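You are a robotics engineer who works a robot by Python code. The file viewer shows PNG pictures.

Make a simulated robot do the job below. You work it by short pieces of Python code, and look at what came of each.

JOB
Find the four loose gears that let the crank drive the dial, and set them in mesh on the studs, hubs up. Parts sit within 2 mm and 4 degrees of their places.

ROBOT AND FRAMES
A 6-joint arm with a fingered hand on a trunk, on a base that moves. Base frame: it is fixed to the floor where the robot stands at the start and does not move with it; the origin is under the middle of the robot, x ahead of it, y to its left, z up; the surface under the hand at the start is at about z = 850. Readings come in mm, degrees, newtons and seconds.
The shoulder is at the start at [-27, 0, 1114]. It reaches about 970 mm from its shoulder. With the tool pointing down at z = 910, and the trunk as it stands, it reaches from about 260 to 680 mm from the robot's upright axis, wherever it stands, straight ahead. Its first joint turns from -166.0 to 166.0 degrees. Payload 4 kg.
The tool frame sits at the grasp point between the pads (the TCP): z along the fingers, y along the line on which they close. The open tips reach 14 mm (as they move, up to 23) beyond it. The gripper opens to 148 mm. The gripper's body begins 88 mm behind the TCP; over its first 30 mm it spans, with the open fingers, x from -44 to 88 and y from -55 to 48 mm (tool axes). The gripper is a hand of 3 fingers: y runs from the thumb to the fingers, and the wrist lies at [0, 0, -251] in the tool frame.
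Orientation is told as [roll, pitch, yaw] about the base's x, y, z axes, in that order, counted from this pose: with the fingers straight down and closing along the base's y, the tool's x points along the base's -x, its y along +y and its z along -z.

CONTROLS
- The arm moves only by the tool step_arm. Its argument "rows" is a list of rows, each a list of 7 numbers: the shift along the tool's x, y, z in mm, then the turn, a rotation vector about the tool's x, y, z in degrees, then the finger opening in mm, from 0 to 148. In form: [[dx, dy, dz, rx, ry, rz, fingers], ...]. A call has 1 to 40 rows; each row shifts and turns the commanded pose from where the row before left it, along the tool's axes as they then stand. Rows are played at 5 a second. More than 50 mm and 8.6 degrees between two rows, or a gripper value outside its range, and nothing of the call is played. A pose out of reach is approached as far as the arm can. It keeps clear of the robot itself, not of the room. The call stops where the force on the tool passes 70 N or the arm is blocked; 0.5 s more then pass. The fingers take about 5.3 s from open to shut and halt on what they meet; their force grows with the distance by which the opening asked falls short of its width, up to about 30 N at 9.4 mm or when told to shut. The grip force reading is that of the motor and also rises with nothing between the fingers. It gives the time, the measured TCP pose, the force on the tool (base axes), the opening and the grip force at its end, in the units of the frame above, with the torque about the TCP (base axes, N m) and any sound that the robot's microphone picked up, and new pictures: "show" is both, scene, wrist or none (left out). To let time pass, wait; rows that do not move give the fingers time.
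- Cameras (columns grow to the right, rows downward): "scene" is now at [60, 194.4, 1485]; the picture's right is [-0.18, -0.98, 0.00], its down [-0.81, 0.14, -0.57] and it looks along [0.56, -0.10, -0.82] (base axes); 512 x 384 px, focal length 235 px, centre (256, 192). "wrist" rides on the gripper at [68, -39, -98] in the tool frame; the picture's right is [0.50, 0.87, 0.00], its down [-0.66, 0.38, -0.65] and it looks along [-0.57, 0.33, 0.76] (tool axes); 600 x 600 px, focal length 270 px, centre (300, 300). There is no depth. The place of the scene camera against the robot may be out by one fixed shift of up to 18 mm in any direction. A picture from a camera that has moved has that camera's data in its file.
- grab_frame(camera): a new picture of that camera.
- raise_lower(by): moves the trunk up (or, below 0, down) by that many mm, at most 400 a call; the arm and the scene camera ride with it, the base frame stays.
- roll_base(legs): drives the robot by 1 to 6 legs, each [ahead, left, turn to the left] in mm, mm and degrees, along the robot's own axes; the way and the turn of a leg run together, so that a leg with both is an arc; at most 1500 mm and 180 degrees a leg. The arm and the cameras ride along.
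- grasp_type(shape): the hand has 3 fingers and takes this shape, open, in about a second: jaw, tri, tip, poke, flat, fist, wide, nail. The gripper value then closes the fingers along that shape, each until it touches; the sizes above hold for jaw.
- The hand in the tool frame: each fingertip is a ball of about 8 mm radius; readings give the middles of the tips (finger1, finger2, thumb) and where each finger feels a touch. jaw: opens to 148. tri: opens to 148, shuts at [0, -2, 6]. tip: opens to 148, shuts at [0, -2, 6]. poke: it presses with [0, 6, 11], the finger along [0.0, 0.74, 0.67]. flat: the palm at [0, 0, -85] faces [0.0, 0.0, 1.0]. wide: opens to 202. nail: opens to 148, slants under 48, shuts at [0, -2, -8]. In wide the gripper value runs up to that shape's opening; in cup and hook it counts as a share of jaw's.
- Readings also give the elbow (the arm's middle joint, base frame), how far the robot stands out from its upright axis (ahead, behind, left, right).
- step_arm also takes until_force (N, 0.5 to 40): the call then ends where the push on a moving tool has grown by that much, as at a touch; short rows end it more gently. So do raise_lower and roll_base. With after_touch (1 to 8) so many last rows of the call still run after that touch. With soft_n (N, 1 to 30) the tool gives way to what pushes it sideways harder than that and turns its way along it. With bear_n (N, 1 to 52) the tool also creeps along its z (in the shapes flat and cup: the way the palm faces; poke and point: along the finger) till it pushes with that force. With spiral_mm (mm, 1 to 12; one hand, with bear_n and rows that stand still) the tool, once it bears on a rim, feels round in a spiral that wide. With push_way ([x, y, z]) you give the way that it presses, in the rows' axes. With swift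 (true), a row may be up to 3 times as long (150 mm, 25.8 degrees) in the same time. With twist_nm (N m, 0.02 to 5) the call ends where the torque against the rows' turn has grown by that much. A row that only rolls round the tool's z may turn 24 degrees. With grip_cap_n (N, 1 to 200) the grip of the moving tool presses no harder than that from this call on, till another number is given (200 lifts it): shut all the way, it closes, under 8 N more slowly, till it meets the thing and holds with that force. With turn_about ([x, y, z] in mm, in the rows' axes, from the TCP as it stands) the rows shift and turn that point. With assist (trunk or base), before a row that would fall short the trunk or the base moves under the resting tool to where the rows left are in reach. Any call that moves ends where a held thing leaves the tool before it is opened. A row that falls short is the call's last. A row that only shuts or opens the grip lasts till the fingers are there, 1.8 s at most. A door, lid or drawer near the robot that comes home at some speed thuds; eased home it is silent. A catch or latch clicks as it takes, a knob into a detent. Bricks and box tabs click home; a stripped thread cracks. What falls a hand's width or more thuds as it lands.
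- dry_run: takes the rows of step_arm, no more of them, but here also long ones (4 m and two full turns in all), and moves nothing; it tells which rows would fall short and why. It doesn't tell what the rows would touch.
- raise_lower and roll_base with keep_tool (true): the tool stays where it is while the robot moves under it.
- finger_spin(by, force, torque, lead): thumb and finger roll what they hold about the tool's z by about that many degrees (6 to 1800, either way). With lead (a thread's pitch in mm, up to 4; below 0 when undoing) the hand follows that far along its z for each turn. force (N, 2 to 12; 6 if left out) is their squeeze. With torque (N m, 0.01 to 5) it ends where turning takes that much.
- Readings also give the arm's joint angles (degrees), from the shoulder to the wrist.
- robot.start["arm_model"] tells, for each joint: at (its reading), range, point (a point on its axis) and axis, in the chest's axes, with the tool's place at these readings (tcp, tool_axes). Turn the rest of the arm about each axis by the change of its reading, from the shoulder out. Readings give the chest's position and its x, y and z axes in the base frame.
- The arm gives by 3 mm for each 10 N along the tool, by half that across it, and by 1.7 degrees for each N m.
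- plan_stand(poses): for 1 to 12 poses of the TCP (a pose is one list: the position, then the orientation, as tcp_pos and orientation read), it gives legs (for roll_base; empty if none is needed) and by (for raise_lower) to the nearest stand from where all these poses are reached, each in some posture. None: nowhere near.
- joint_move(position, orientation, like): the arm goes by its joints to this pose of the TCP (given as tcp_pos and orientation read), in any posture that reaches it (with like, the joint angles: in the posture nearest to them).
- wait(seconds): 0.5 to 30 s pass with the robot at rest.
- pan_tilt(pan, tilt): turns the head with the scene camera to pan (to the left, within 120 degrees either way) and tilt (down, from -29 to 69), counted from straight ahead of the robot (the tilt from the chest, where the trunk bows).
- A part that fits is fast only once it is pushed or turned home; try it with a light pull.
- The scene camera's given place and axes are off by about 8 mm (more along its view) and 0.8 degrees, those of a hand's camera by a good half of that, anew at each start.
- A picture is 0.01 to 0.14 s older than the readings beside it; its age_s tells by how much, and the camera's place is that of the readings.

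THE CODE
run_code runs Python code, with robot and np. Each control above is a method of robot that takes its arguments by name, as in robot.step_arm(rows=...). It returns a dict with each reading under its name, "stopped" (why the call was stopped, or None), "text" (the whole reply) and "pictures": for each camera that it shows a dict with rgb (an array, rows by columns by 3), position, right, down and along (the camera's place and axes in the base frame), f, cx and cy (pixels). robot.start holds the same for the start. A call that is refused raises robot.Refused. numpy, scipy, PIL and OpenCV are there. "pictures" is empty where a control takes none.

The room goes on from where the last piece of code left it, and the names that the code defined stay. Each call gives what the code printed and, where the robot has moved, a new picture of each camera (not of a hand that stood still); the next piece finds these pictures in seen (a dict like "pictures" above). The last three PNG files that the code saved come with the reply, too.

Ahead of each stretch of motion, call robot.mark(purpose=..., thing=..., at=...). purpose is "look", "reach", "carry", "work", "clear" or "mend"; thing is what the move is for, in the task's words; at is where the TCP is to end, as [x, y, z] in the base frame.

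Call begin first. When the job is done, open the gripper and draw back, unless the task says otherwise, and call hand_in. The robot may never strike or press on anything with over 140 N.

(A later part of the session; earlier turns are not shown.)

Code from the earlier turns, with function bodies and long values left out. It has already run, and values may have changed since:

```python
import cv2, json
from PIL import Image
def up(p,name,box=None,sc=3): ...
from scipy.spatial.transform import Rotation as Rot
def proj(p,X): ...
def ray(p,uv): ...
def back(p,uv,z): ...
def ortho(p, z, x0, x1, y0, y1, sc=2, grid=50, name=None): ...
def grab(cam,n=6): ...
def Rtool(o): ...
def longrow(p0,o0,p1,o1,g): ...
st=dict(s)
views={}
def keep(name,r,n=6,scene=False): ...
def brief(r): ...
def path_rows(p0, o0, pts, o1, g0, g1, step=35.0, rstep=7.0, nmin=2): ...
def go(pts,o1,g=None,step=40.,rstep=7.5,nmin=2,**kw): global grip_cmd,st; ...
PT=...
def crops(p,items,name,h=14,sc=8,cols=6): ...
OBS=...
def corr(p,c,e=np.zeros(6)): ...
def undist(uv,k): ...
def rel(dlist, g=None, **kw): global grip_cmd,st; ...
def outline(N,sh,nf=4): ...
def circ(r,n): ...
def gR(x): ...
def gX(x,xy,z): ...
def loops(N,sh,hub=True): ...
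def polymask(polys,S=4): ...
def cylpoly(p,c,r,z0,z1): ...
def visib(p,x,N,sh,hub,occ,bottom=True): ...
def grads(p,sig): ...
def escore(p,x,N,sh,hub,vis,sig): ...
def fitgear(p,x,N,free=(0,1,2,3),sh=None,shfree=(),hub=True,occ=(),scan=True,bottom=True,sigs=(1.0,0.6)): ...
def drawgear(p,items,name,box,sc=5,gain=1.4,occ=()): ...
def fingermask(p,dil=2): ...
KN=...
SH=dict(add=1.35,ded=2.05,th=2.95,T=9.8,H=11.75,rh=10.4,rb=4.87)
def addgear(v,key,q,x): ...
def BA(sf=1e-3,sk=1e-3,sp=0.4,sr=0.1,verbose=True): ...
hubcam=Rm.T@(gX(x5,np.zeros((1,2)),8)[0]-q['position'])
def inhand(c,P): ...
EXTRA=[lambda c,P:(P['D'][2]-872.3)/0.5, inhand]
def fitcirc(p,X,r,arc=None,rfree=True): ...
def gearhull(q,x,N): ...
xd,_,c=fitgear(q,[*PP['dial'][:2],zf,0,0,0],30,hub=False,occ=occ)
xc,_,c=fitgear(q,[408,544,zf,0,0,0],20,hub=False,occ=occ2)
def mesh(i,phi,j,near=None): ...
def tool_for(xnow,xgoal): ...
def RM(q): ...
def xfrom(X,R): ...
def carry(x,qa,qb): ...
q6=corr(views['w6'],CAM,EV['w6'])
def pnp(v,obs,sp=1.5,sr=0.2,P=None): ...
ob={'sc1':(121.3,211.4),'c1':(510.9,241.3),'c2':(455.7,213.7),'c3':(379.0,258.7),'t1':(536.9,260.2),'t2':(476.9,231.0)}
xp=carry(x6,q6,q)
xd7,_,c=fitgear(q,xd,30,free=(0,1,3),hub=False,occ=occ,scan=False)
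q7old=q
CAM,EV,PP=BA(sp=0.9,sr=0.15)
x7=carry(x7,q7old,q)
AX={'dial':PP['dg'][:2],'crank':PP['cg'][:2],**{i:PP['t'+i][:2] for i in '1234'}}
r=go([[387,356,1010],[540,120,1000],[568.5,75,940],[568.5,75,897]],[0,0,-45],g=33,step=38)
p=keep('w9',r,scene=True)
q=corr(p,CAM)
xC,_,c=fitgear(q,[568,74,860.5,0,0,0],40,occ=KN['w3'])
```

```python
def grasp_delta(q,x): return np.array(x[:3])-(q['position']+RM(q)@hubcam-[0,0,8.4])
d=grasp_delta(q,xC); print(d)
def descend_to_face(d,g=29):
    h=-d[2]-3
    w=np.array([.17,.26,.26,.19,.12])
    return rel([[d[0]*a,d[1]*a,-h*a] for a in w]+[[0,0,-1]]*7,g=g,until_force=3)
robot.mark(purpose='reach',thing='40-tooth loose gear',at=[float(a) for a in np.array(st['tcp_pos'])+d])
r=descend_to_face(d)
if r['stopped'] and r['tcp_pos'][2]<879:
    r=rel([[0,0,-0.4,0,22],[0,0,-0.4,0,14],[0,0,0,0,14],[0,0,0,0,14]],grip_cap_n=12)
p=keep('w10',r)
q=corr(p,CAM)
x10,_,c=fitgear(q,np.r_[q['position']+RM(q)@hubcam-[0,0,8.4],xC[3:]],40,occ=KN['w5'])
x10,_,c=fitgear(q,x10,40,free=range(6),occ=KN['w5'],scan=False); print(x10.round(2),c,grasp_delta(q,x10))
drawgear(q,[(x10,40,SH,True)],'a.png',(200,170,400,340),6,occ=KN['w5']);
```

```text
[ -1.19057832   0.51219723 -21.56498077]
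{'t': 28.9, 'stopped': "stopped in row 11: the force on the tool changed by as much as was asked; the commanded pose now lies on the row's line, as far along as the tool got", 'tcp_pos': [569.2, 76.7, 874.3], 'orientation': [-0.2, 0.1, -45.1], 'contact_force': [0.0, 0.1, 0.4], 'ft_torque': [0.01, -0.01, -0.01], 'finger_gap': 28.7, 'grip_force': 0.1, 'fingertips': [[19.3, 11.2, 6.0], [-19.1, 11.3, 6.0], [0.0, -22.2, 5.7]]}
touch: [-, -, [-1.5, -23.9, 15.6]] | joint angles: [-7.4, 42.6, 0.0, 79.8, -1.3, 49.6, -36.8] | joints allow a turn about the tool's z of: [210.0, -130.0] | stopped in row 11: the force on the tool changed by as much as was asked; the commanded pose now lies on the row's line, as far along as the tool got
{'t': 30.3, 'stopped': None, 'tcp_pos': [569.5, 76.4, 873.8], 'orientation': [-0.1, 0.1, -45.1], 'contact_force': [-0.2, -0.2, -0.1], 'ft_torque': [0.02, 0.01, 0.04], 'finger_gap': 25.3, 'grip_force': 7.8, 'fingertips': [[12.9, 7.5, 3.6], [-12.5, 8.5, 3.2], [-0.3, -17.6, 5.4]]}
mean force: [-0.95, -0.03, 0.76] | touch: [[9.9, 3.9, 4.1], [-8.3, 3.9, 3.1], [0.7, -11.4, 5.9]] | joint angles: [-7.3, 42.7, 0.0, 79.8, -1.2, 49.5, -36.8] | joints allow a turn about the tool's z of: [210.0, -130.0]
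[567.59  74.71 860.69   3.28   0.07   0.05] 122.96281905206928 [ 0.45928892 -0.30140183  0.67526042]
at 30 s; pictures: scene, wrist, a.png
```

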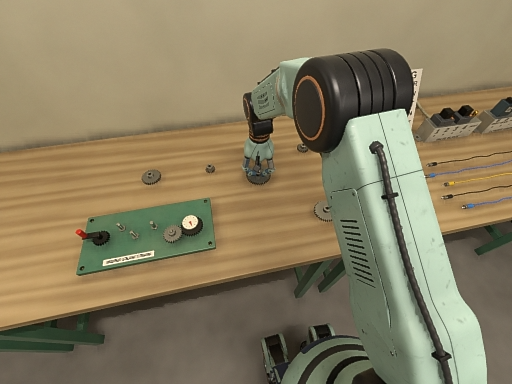

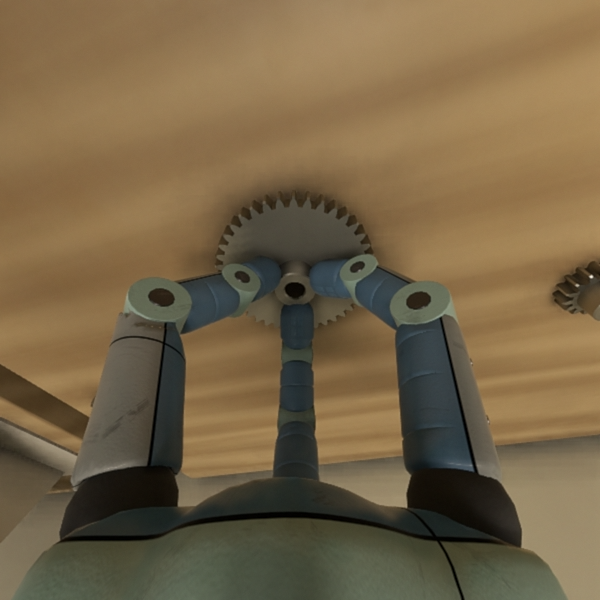

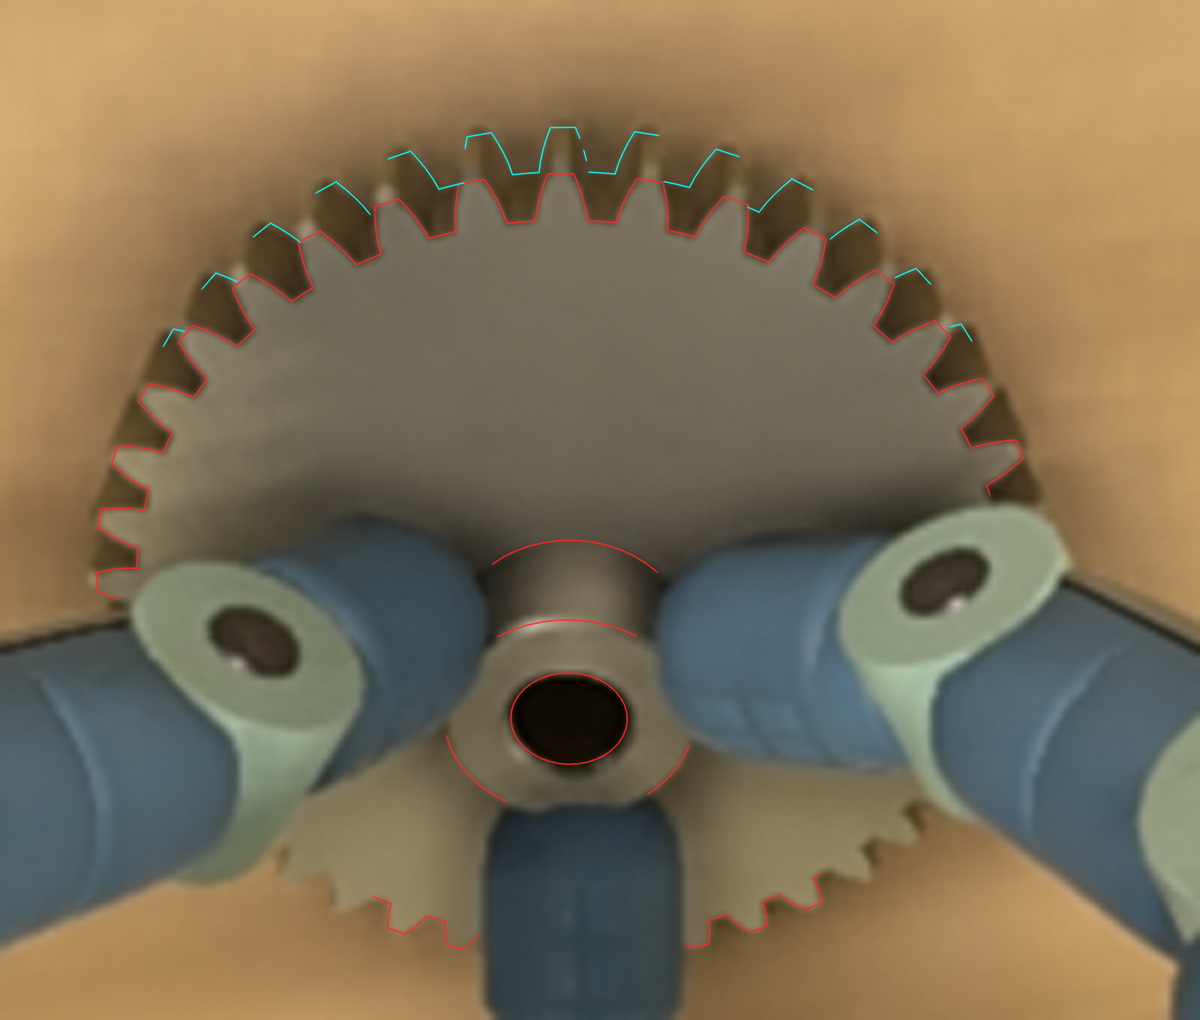

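```python
q10=q
robot.mark(purpose='carry',thing='40-tooth gear to the second stud from the dial',at=[422.5,410,927])
r=rel([[0,0,0],[0,0,1],[0,0,3],[0,0,4],[0,0,4]])
p=keep('w11',r)
q=corr(p,CAM)
x11,_,c=fitgear(q,carry(x10,q10,q),40,free=range(6),occ=KN['w5'],scan=False); print(x11.round(2),c,grasp_delta(q,x11))
drawgear(q,[(x11,40,SH,True)],'a.png',(200,170,400,340),6,occ=KN['w5']);
```

```text
{'t': 31.9, 'stopped': 'stopped in row 5: the held thing left the tool; the commanded pose is now the measured one', 'tcp_pos': [568.4, 76.2, 887.0], 'orientation': [-0.1, 0.1, -45.1], 'contact_force': [-0.5, -0.2, -0.5], 'ft_torque': [0.03, 0.0, 0.01], 'finger_gap': 14.5, 'grip_force': 0.1, 'fingertips': [[9.1, 4.6, 4.1], [-8.6, 4.3, 4.1], [0.1, -10.8, 4.5]]}
joint angles: [-7.4, 41.5, 0.0, 79.9, -1.2, 50.6, -36.8] | joints allow a turn about the tool's z of: [210.0, -130.0] | stopped in row 5: the held thing left the tool; the commanded pose is now the measured one
[567.38  73.23 863.93   0.88   3.89  -6.56] 78.45014141263772 [ 0.97349852 -1.65905302 -6.52139306]
at 32 s; pictures: scene, wrist, a.png
```

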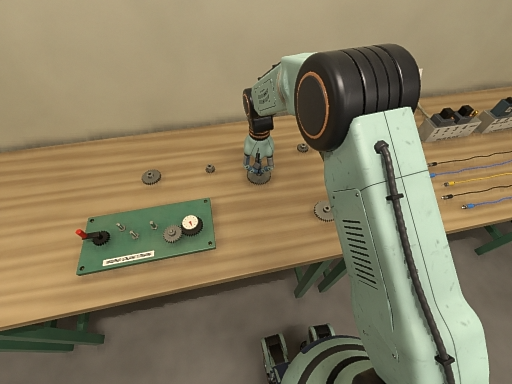

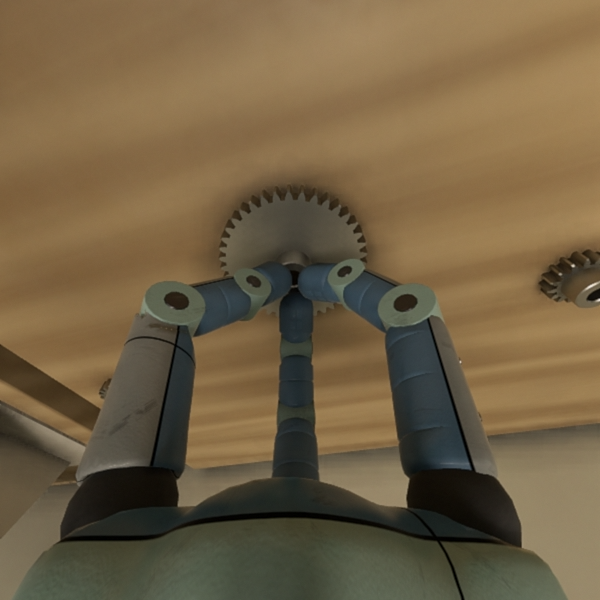

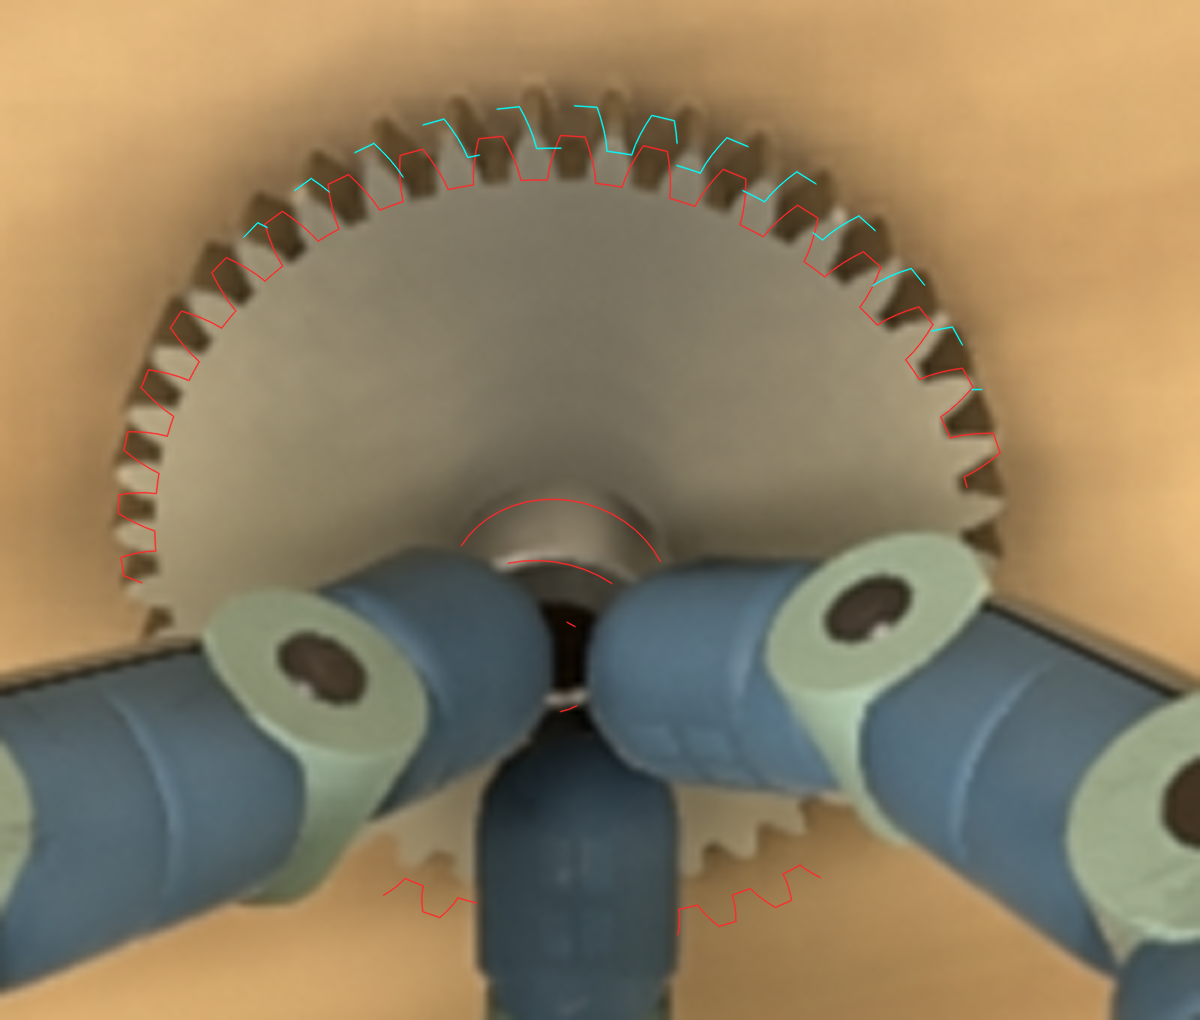

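```python
q=corr(views['w11'],CAM)
x11,_,c=fitgear(q,[567.5,74.5,860.6,3,0,0],40,occ=KN['w5']); print(x11.round(2),c,grasp_delta(q,x11))
# camera in the tool frame
Ct=np.mean([Rtool(views[v]['ori']).T@(corr(views[v],CAM)['position']-views[v]['tcp']) for v in views if not v.endswith('_s')],0)
Rc=Rot.from_matrix([Rtool(views[v]['ori']).T@RM(corr(views[v],CAM)) for v in views if not v.endswith('_s')]).mean().as_matrix()
qt=dict(position=Ct,right=Rc[:,0],down=Rc[:,1],along=Rc[:,2],f=269.8,cx=300,cy=300); print(Ct)
def onx(uv,x): d=ray(qt,uv); return Ct+d*(x-Ct[0])/d[0]
for v,k1,k2 in [('w0',(105,220),(91,292)),('w1',(150,238),(77,292)),('w2',(205,261),(120,293)),('w3',(228.3,270.3),(144,294)),('w4',(234.8,272.6),(153,296)),('w10',(242.3,276.8),(162,297)),('w5',(243.8,278.2),(163,297)),('w6',(250.2,282.8),(167,298)),('w11',(253.6,281),(176,300))]:
    a=onx(k1,9);b=onx(k2,11);t=views[v]['tips'][2]
    print(v,'mid',b[1:].round(1),'dip',a[1:].round(1),'tip',t[1:],'len',np.linalg.norm(a[1:]-b[1:]).round(1),np.linalg.norm(t[1:]-a[1:]).round(1),'slant',np.degrees(np.arctan2(*(a-b)[1:])).round(0),np.degrees(np.arctan2(*(t-a)[1:])).round(0))
ims=[cv2.resize(np.clip(views[v]['rgbf'][225:375,190:410]*1.7,0,255).astype(np.uint8),None,fx=3.4,fy=3.4,interpolation=cv2.INTER_CUBIC) for v in ['w2','w10','w7','w11']]
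Image.fromarray(np.vstack([np.hstack(ims[:2]),np.hstack(ims[2:])])).save('a.png')
up(views['w6_s'],'b.png',(105,170,185,240),12)
up(views['w0_s'],'c.png',(145,190,265,300),8)
```

```text
[567.69  73.11 859.56   5.1    0.     0.  ] 124.57237347130973 [  1.28216921  -1.77792753 -10.88491392]
[  74.15050906  -42.35262674 -102.95026018]
w0 mid [-66.3 -50.2] dip [-78.8 -18.1] tip [-81.7   6.4] len 34.5 24.7 slant -21.0 -7.0
w1 mid [-68.6 -51.7] dip [-65.  -17.3] tip [-61.3   6.3] len 34.5 23.9 slant 6.0 9.0
w2 mid [-60.9 -47.3] dip [-45.5 -16.8] tip [-35.8   6. ] len 34.2 24.8 slant 27.0 23.0
w3 mid [-55.9 -44.7] dip [-36.5 -16.3] tip [-24.9   4.4] len 34.4 23.7 slant 34.0 29.0
w4 mid [-53.7 -44.3] dip [-33.9 -16. ] tip [-22.1   5.1] len 34.5 24.2 slant 35.0 29.0
w10 mid [-51.6 -43.4] dip [-30.6 -16.5] tip [-17.6   5.4] len 34.1 25.5 slant 38.0 31.0
w5 mid [-51.3 -43.3] dip [-29.9 -17. ] tip [-16.5   4. ] len 33.9 24.9 slant 39.0 33.0
w6 mid [-50.3 -43.1] dip [-27.1 -18.1] tip [-12.2   1.6] len 34.1 24.6 slant 43.0 37.0
w11 mid [-47.9 -42.6] dip [-25.9 -16.1] tip [-10.8   4.5] len 34.4 25.5 slant 40.0 36.0
at 32 s; pictures: a.png, b.png, c.png
```

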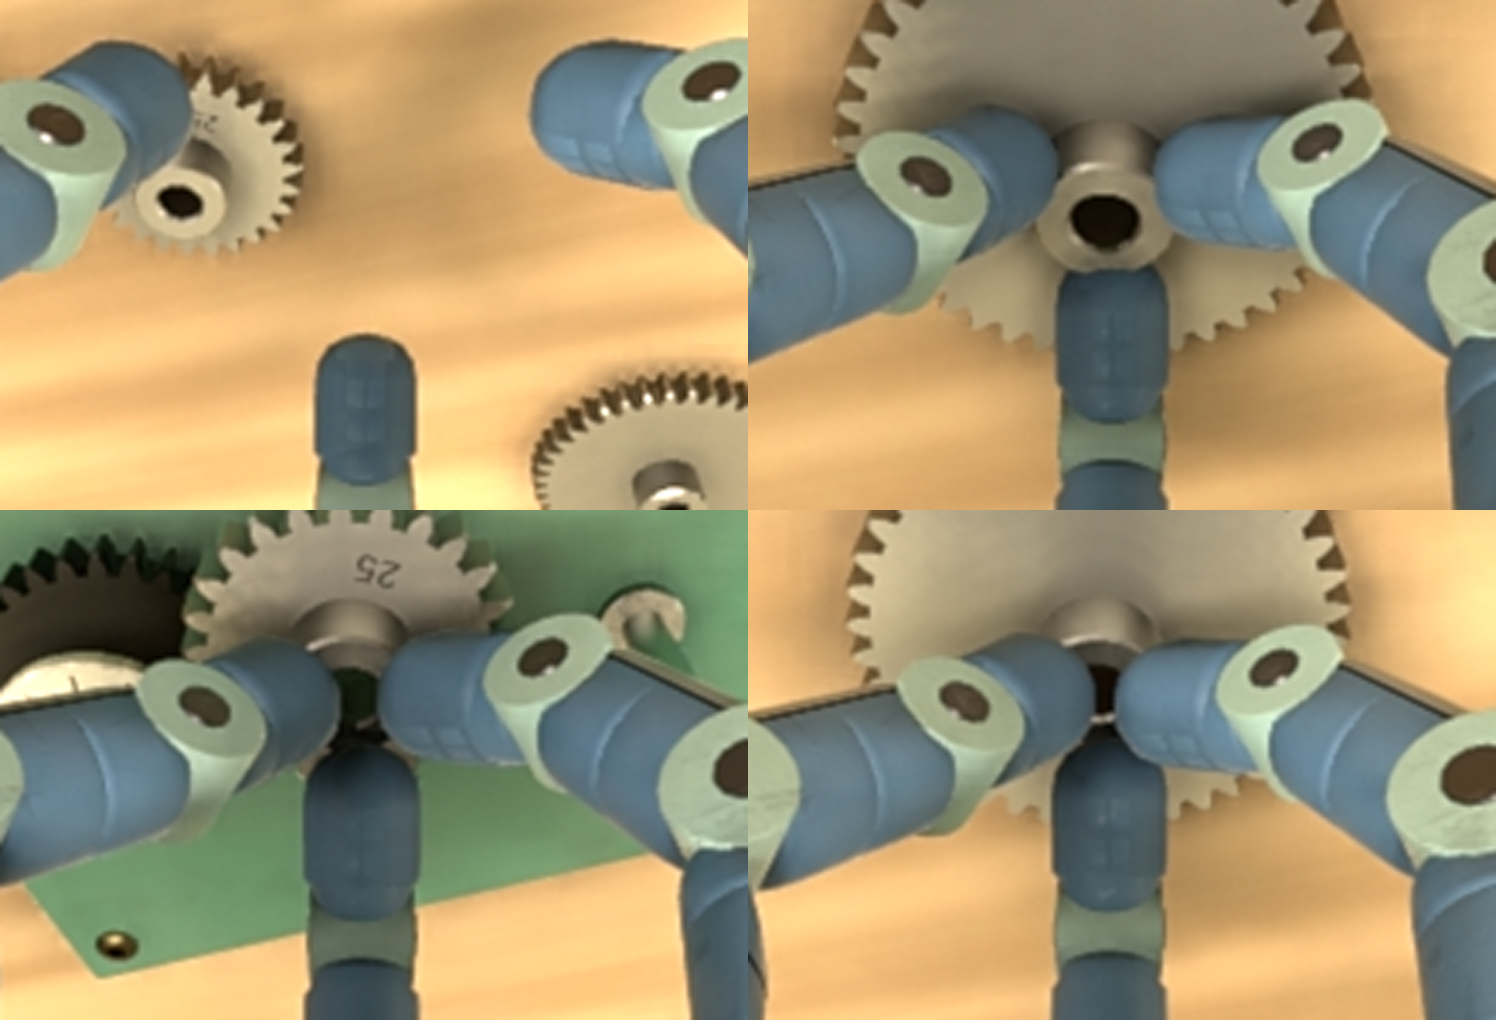

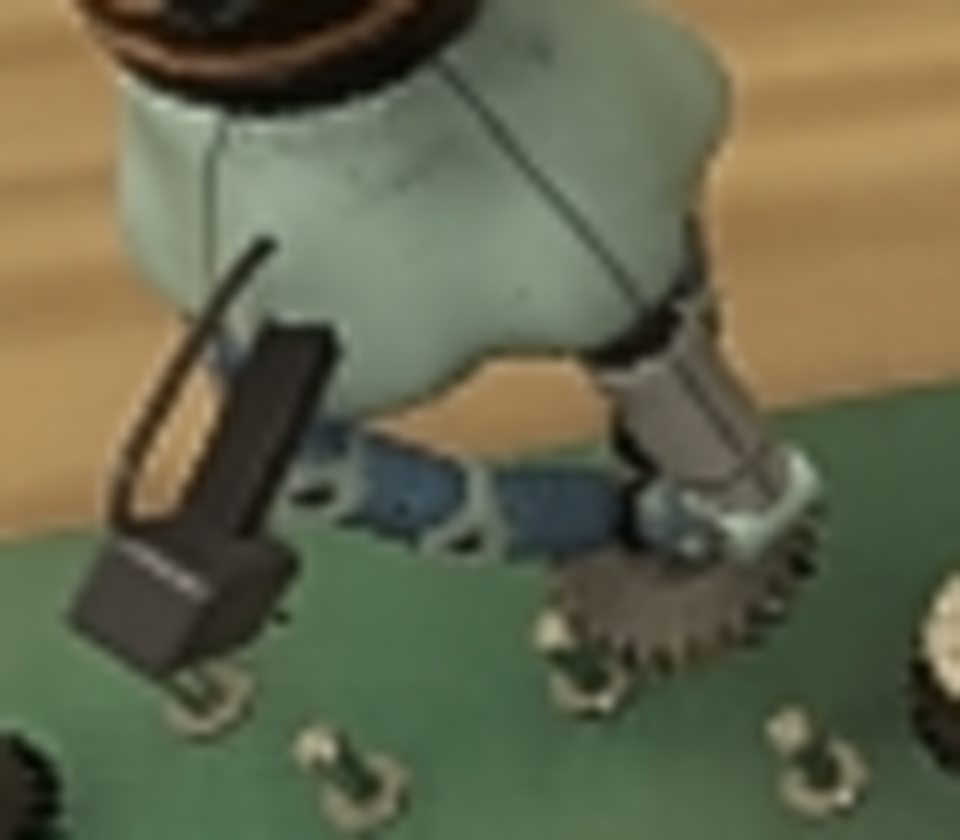

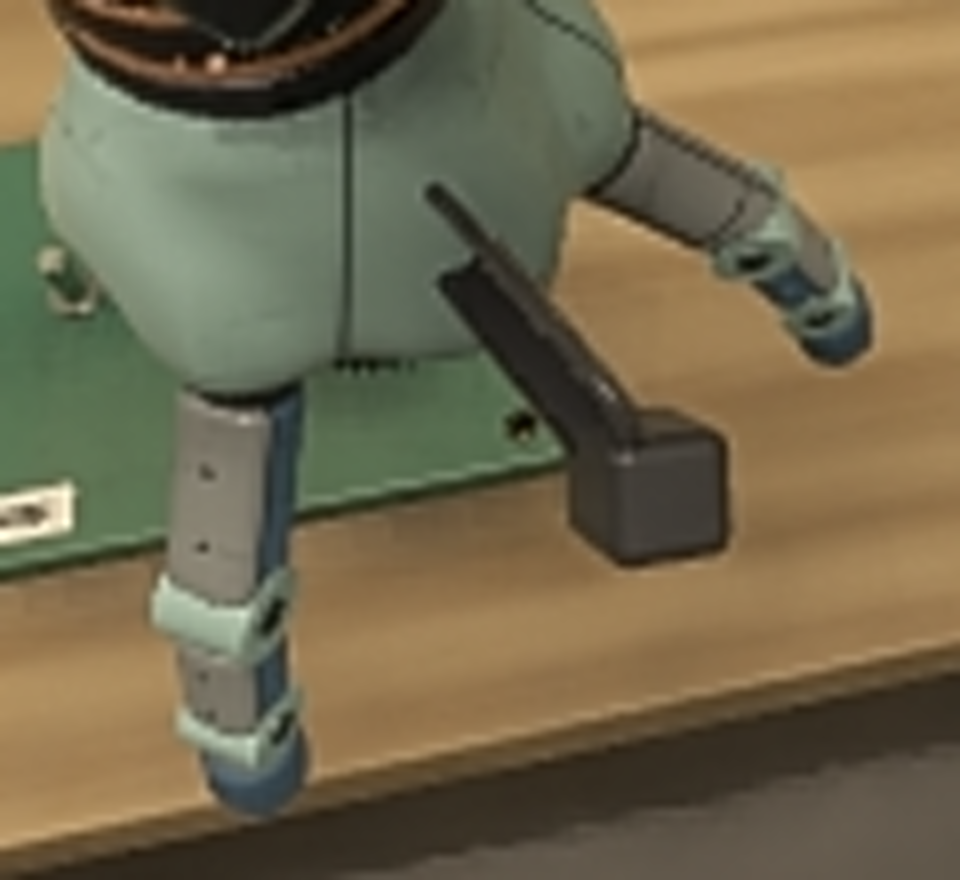

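```python
robot.mark(purpose='mend',thing='40-tooth gear that slipped out of the fingers',at=[570,75,885])
r=rel([[0.3,-0.5,4,0,21],[0.4,-0.6,5,0,28],[0.3,-0.4,3,0,33]],grip_cap_n=200)
r=robot.grasp_type(shape='nail'); st=r; brief(r); grip_cmd=148
r=rel([[0,0,-0.4,0,148-(148-32)*(i+1)/20] for i in range(20)])
p=keep('w12',r)
q=corr(p,CAM)
up(p,'a.png',(150,170,450,370),5)
```

```text
{'t': 33.0, 'stopped': None, 'tcp_pos': [570.1, 74.2, 899.3], 'orientation': [-0.1, 0.1, -45.1], 'contact_force': [0.1, -0.5, -0.2], 'ft_torque': [0.03, 0.02, -0.01], 'finger_gap': 33.1, 'grip_force': 0.0, 'fingertips': [[21.1, 11.8, 6.5], [-21.0, 11.4, 6.7], [0.1, -24.0, 5.8]]}
joint angles: [-7.2, 40.6, 0.0, 79.4, -1.2, 52.0, -37.0] | joints allow a turn about the tool's z of: [210.0, -130.0]
{'t': 33.9, 'stopped': None, 'tcp_pos': [570.0, 74.4, 899.5], 'orientation': [-0.1, 0.1, -45.1], 'contact_force': [-0.1, 0.4, 0.1], 'ft_torque': [-0.02, 0.01, 0.02], 'finger_gap': 142.9, 'grip_force': 0.0, 'fingertips': [[69.5, 40.9, 6.8], [-70.2, 40.3, 7.8], [-0.1, -82.2, 7.4]]}
joint angles: [-7.2, 40.6, 0.0, 79.4, -1.2, 52.0, -37.0]
{'t': 42.8, 'stopped': None, 'tcp_pos': [569.3, 76.1, 890.0], 'orientation': [-0.1, 0.1, -45.1], 'contact_force': [-0.6, -0.7, -0.3], 'ft_torque': [0.0, -0.03, -0.02], 'finger_gap': 31.3, 'grip_force': 0.0, 'fingertips': [[20.2, 12.0, -7.9], [-20.0, 11.9, -8.4], [-0.4, -23.4, -7.7]]}
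joint angles: [-7.2, 41.3, 0.0, 79.5, -1.2, 51.2, -37.0] | joints allow a turn about the tool's z of: [210.0, -130.0]
at 43 s; pictures: scene, wrist, a.png
```

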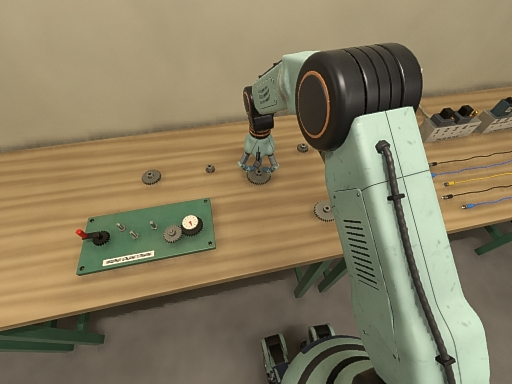

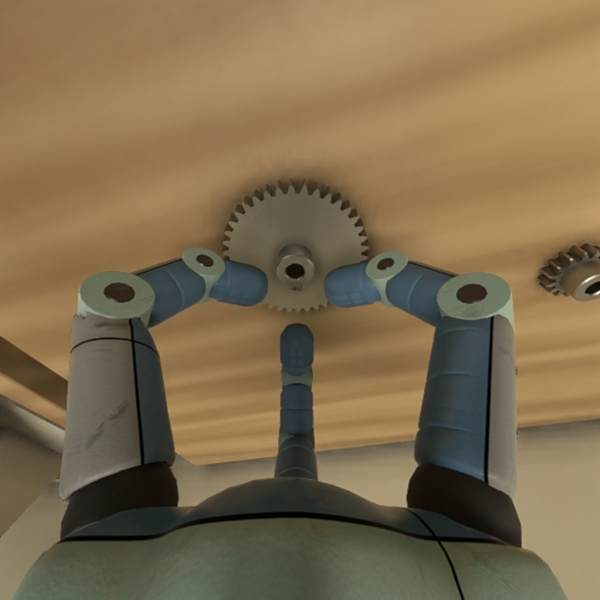

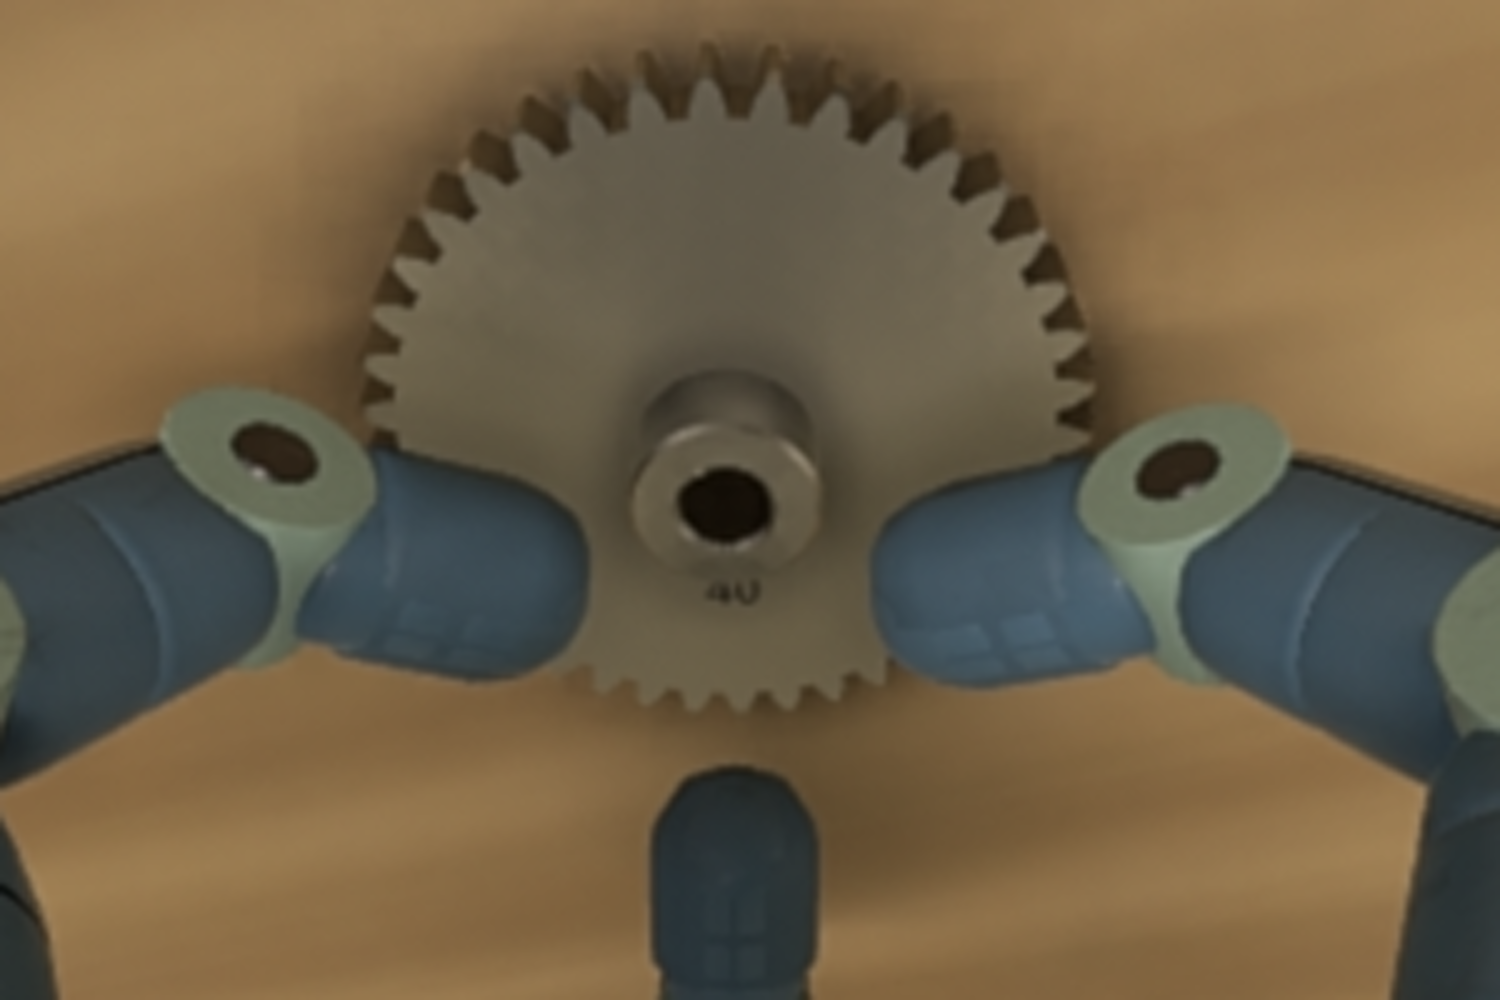

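```python
KN['w12']=[[(75,280),(150,268),(180,258),(184,245),(210,245),(228,262),(228,330),(75,330)],[(363,262),(385,248),(408,248),(412,258),(460,272),(520,285),(520,330),(363,330)]]
x12,_,c=fitgear(q,[567.5,74,860.3,5.1,0,0],40,occ=KN['w12']); d=grasp_delta(q,x12)-[0,0,13.5]; print(x12.round(2),c,d)
robot.mark(purpose='mend',thing='40-tooth gear: grip its hub anew',at=[float(a) for a in np.array(st['tcp_pos'])+d])
r=descend_to_face(d,g=32)
if r['stopped'] and r['tcp_pos'][2]<865:
    r=rel([[0,0,0,0,0],[0,0,0,0,0],[0,0,0,0,0]],bear_n=3)
p=keep('w13',r)
q=corr(p,CAM)
up(p,'a.png',(150,170,450,370),5)
```

```text
[567.37  73.8  859.11   5.11   0.     0.  ] 128.0245225058774 [  0.08478806  -0.24177418 -28.71774433]
{'t': 46.2, 'stopped': "stopped in row 12: the force on the tool changed by as much as was asked; the commanded pose now lies on the row's line, as far along as the tool got", 'tcp_pos': [568.7, 75.5, 859.8], 'orientation': [-0.1, 0.1, -45.1], 'contact_force': [-0.2, -0.4, 0.3], 'ft_torque': [0.01, 0.01, -0.01], 'finger_gap': 32.1, 'grip_force': 0.1, 'fingertips': [[20.2, 12.0, -7.9], [-21.2, 11.4, -7.7], [-0.4, -23.4, -7.7]]}
touch: [-, -, [0.0, -24.0, -0.1]] | joint angles: [-7.2, 44.1, 0.0, 79.7, -1.3, 48.1, -36.9] | joints allow a turn about the tool's z of: [210.0, -130.0] | stopped in row 12: the force on the tool changed by as much as was asked; the commanded pose now lies on the row's line, as far along as the tool got
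{'t': 48.3, 'stopped': None, 'tcp_pos': [567.3, 74.1, 859.0], 'orientation': [-0.1, 0.2, -45.1], 'contact_force': [0.0, -0.7, 2.6], 'ft_torque': [0.02, 0.0, 0.02], 'finger_gap': 18.3, 'grip_force': 30.0, 'fingertips': [[13.4, 7.7, -9.2], [-12.2, 7.3, -9.8], [0.0, -17.7, -10.4]]}
mean force: [0.1, -0.52, 2.69] | touch: [[9.6, 3.0, -3.7], [-8.2, 3.5, -3.9], [-0.7, -13.1, -6.4]] | joint angles: [-7.1, 44.3, 0.0, 79.7, -1.1, 48.0, -37.1] | joints allow a turn about the tool's z of: [210.0, -130.0]
at 48 s; pictures: scene, wrist, a.png
```

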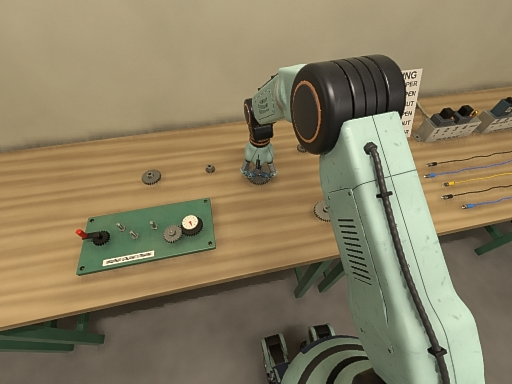

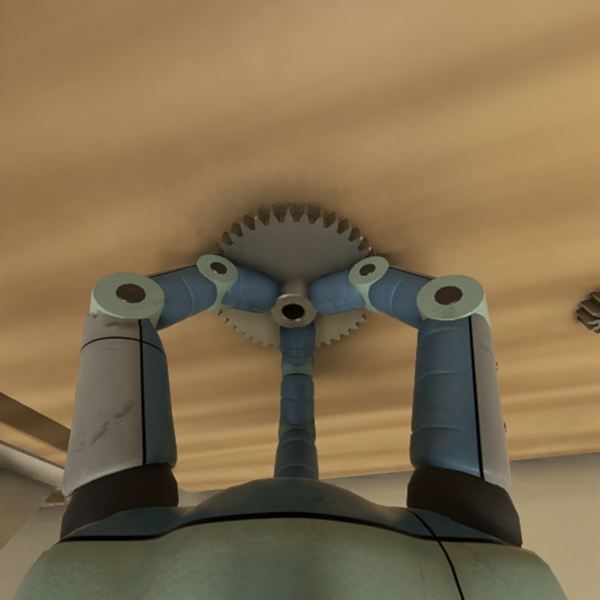

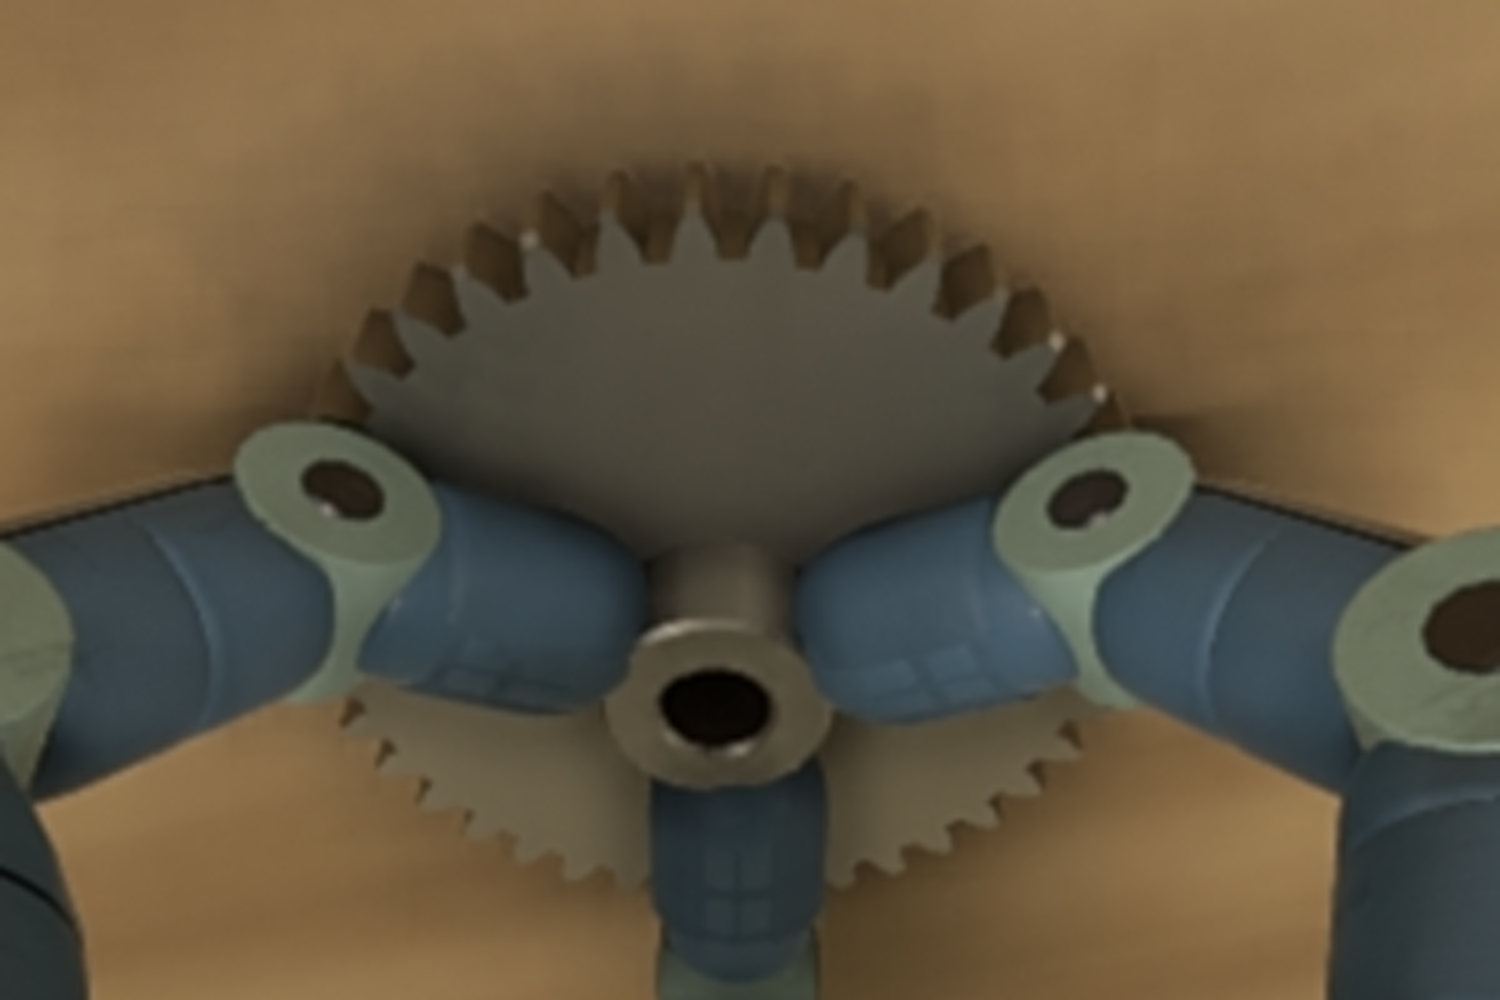

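```python
KN['n']=[[(85,282),(120,268),(150,272),(194,263),(198,252),(222,251),(241,268),(241,290),(225,308),(150,335),(85,335)],[(346,268),(366,253),(388,254),(392,264),(460,272),(520,285),(520,335),(420,333),(365,310),(346,290)]]
q13=q
x13,_,c=fitgear(q,np.r_[q['position']+RM(q)@hubcam+[0,0,-8.4+15.5],x12[3:]],40,occ=KN['n'])
x13,_,c=fitgear(q,x13,40,free=range(6),occ=KN['n'],scan=False); print(x13.round(2),c,grasp_delta(q,x13))
robot.mark(purpose='carry',thing='40-tooth gear to the second stud from the dial',at=[422.5,410,912])
r=rel([[0,0,3],[0,0,6],[0,0,7],[0,0,4]])
p=keep('w14',r)
q=corr(p,CAM)
x14,_,c=fitgear(q,carry(x13,q13,q),40,free=range(6),occ=KN['n'],scan=False,sigs=(1.5,1,.6)); print(x14.round(2),c,grasp_delta(q,x14))
drawgear(q,[(x14,40,SH,True)],'a.png',(190,180,410,360),6,occ=KN['n']);
```

```text
[567.75  73.13 861.24   4.93   0.11  -0.19] 111.71290349811096 [ 0.12371273 -0.74342712 16.84641181]
{'t': 49.4, 'stopped': None, 'tcp_pos': [569.4, 74.3, 877.6], 'orientation': [-0.1, 0.1, -45.1], 'contact_force': [0.3, 0.3, -3.9], 'ft_torque': [0.02, 0.02, 0.01], 'finger_gap': 17.5, 'grip_force': 30.4, 'fingertips': [[13.4, 7.7, -9.2], [-11.3, 7.2, -9.8], [0.1, -17.8, -8.7]]}
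touch: [[10.9, 2.8, -4.4], [-8.3, 2.5, -4.1], [0.3, -13.0, -5.8]] | joint angles: [-7.1, 42.5, 0.0, 79.7, -1.2, 49.8, -37.0] | joints allow a turn about the tool's z of: [210.0, -130.0]
[568.32  73.02 877.47   4.03  -0.87  -0.98] 99.74808492853025 [ 0.35838869 -0.93887635 16.20889377]
at 49 s; pictures: scene, wrist, a.png
```

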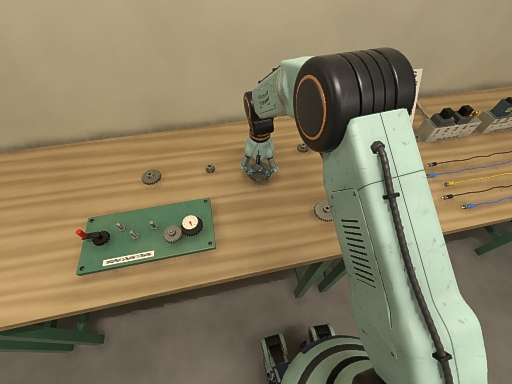

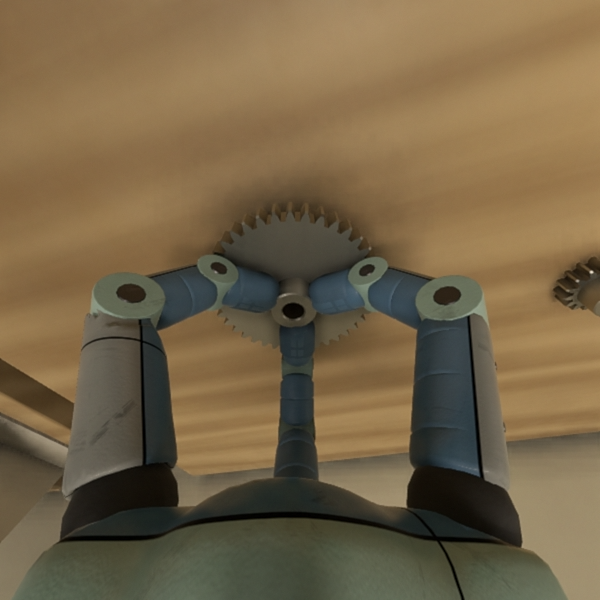

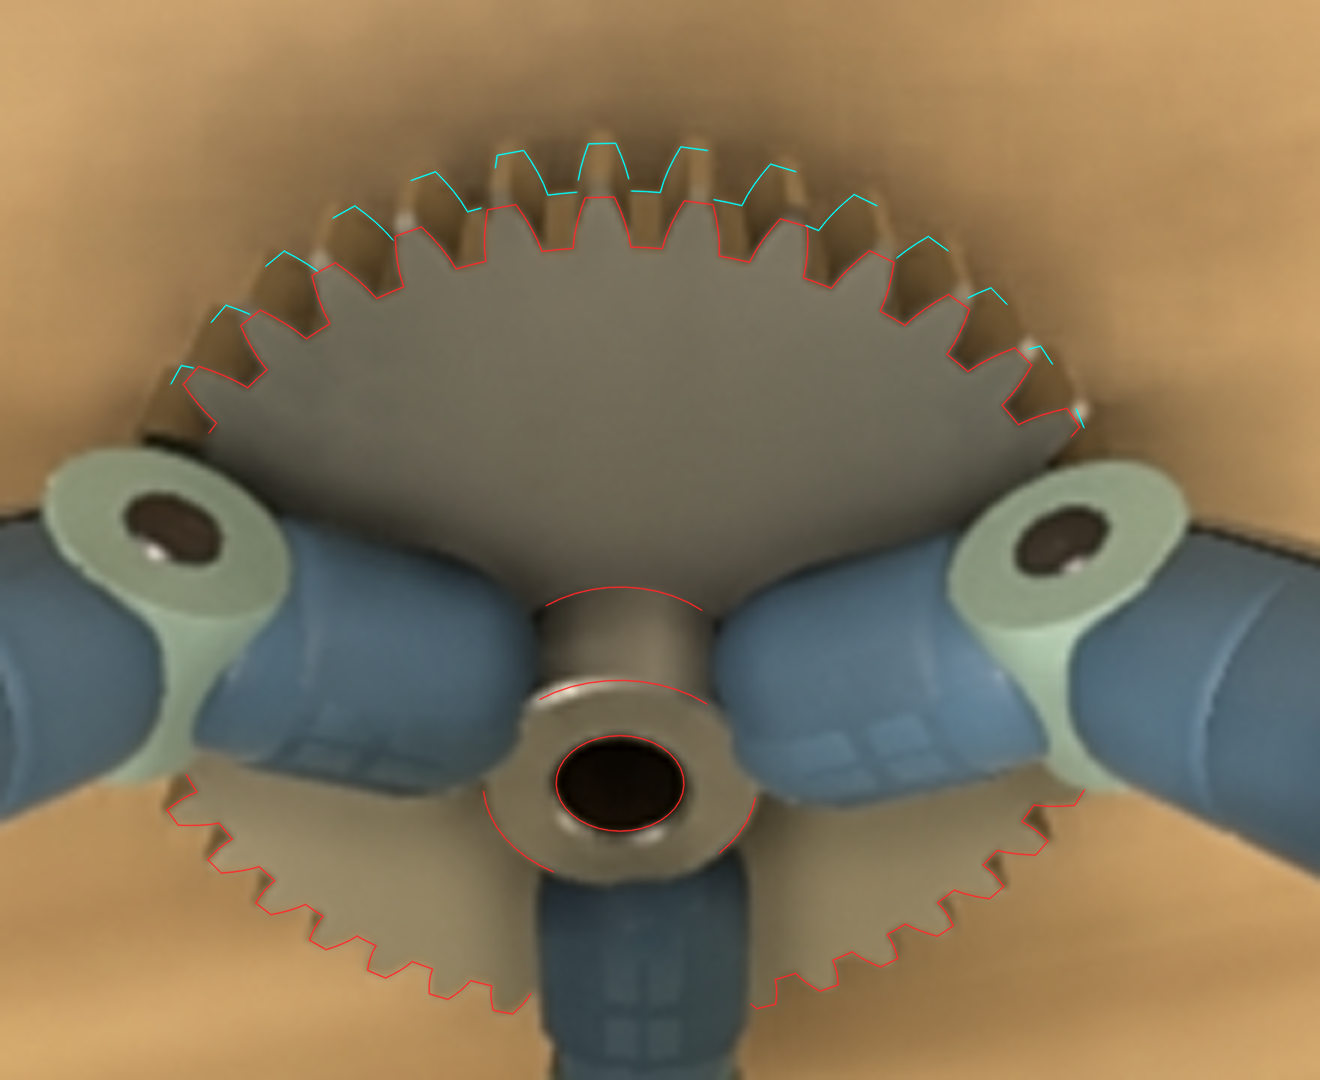

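```python
q14=q
goal=[*AX['3'],916,mesh('4',181.1,'3',x14[3]-26),0,0]
def tool_for(xnow,xgoal,q):
    # tool pose implied by camera q; the result is given relative to the last reading
    Rt=RM(q)@Rc.T; t=q['position']-Rt@Ct
    Rg=gR(xgoal)@gR(xnow).T
    p1=np.array(xgoal[:3])+Rg@(t-np.array(xnow[:3]))-t+np.array(st['tcp_pos']); R1=Rg@Rtool(st['orientation'])
    return p1,Rot.from_matrix(R1@np.diag([-1.,1,-1])).as_euler('xyz',degrees=True)
p1,o1=tool_for(x14,goal,q14); print(goal,p1,o1)
robot.mark(purpose='carry',thing='40-tooth gear to the second stud from the dial',at=[float(a) for a in p1])
r=go([[569,75,975],p1+[12,-30,60],p1],o1,step=34)
p=keep('w15',r,n=8)
q=corr(p,CAM)
x15,_,c=fitgear(q,carry(x14,q14,q),40,free=range(6),occ=KN['n'],scan=False,sigs=(1.5,1,.6)); print(x15.round(2),c,grasp_delta(q,x15))
drawgear(q,[(x15,40,SH,True)],'a.png',(100,150,500,380),3,occ=KN['n']);
crops(q,[(k,proj(q,PT[k])) for k in ['sc1','sc2','sc3','c1','c2','t1','t2','t4','B','F']],'b.png',h=18,cols=5);
```

```text
[np.float64(421.17544689812433), np.float64(408.86692010361236), 916, np.float64(-26.041828207560272), 0, 0] [423.11032946 409.10545516 916.13740726] [ -0.18172086   1.41124421 -75.17195949]
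{'t': 53.3, 'stopped': None, 'tcp_pos': [424.3, 410.3, 915.2], 'orientation': [-0.3, 1.3, -74.9], 'contact_force': [0.5, 0.8, -5.4], 'ft_torque': [-0.03, -0.04, -0.02], 'finger_gap': 16.9, 'grip_force': 29.9, 'fingertips': [[13.4, 7.7, -9.2], [-11.8, 7.9, -9.0], [-1.0, -16.7, -9.2]]}
touch: [[9.9, 2.7, -4.0], [-8.7, 3.8, -4.3], [0.3, -11.8, -6.7]] | joint angles: [-42.5, 42.1, 0.0, 77.3, -5.2, 54.3, 30.1] | joints allow a turn about the tool's z of: [140.0, -200.0]
[421.53 408.56 916.73 335.27   0.26   1.16] 118.41668904783162 [ 0.16730302 -0.66969043 16.25962827]
at 53 s; pictures: scene, wrist, a.png, b.png
```

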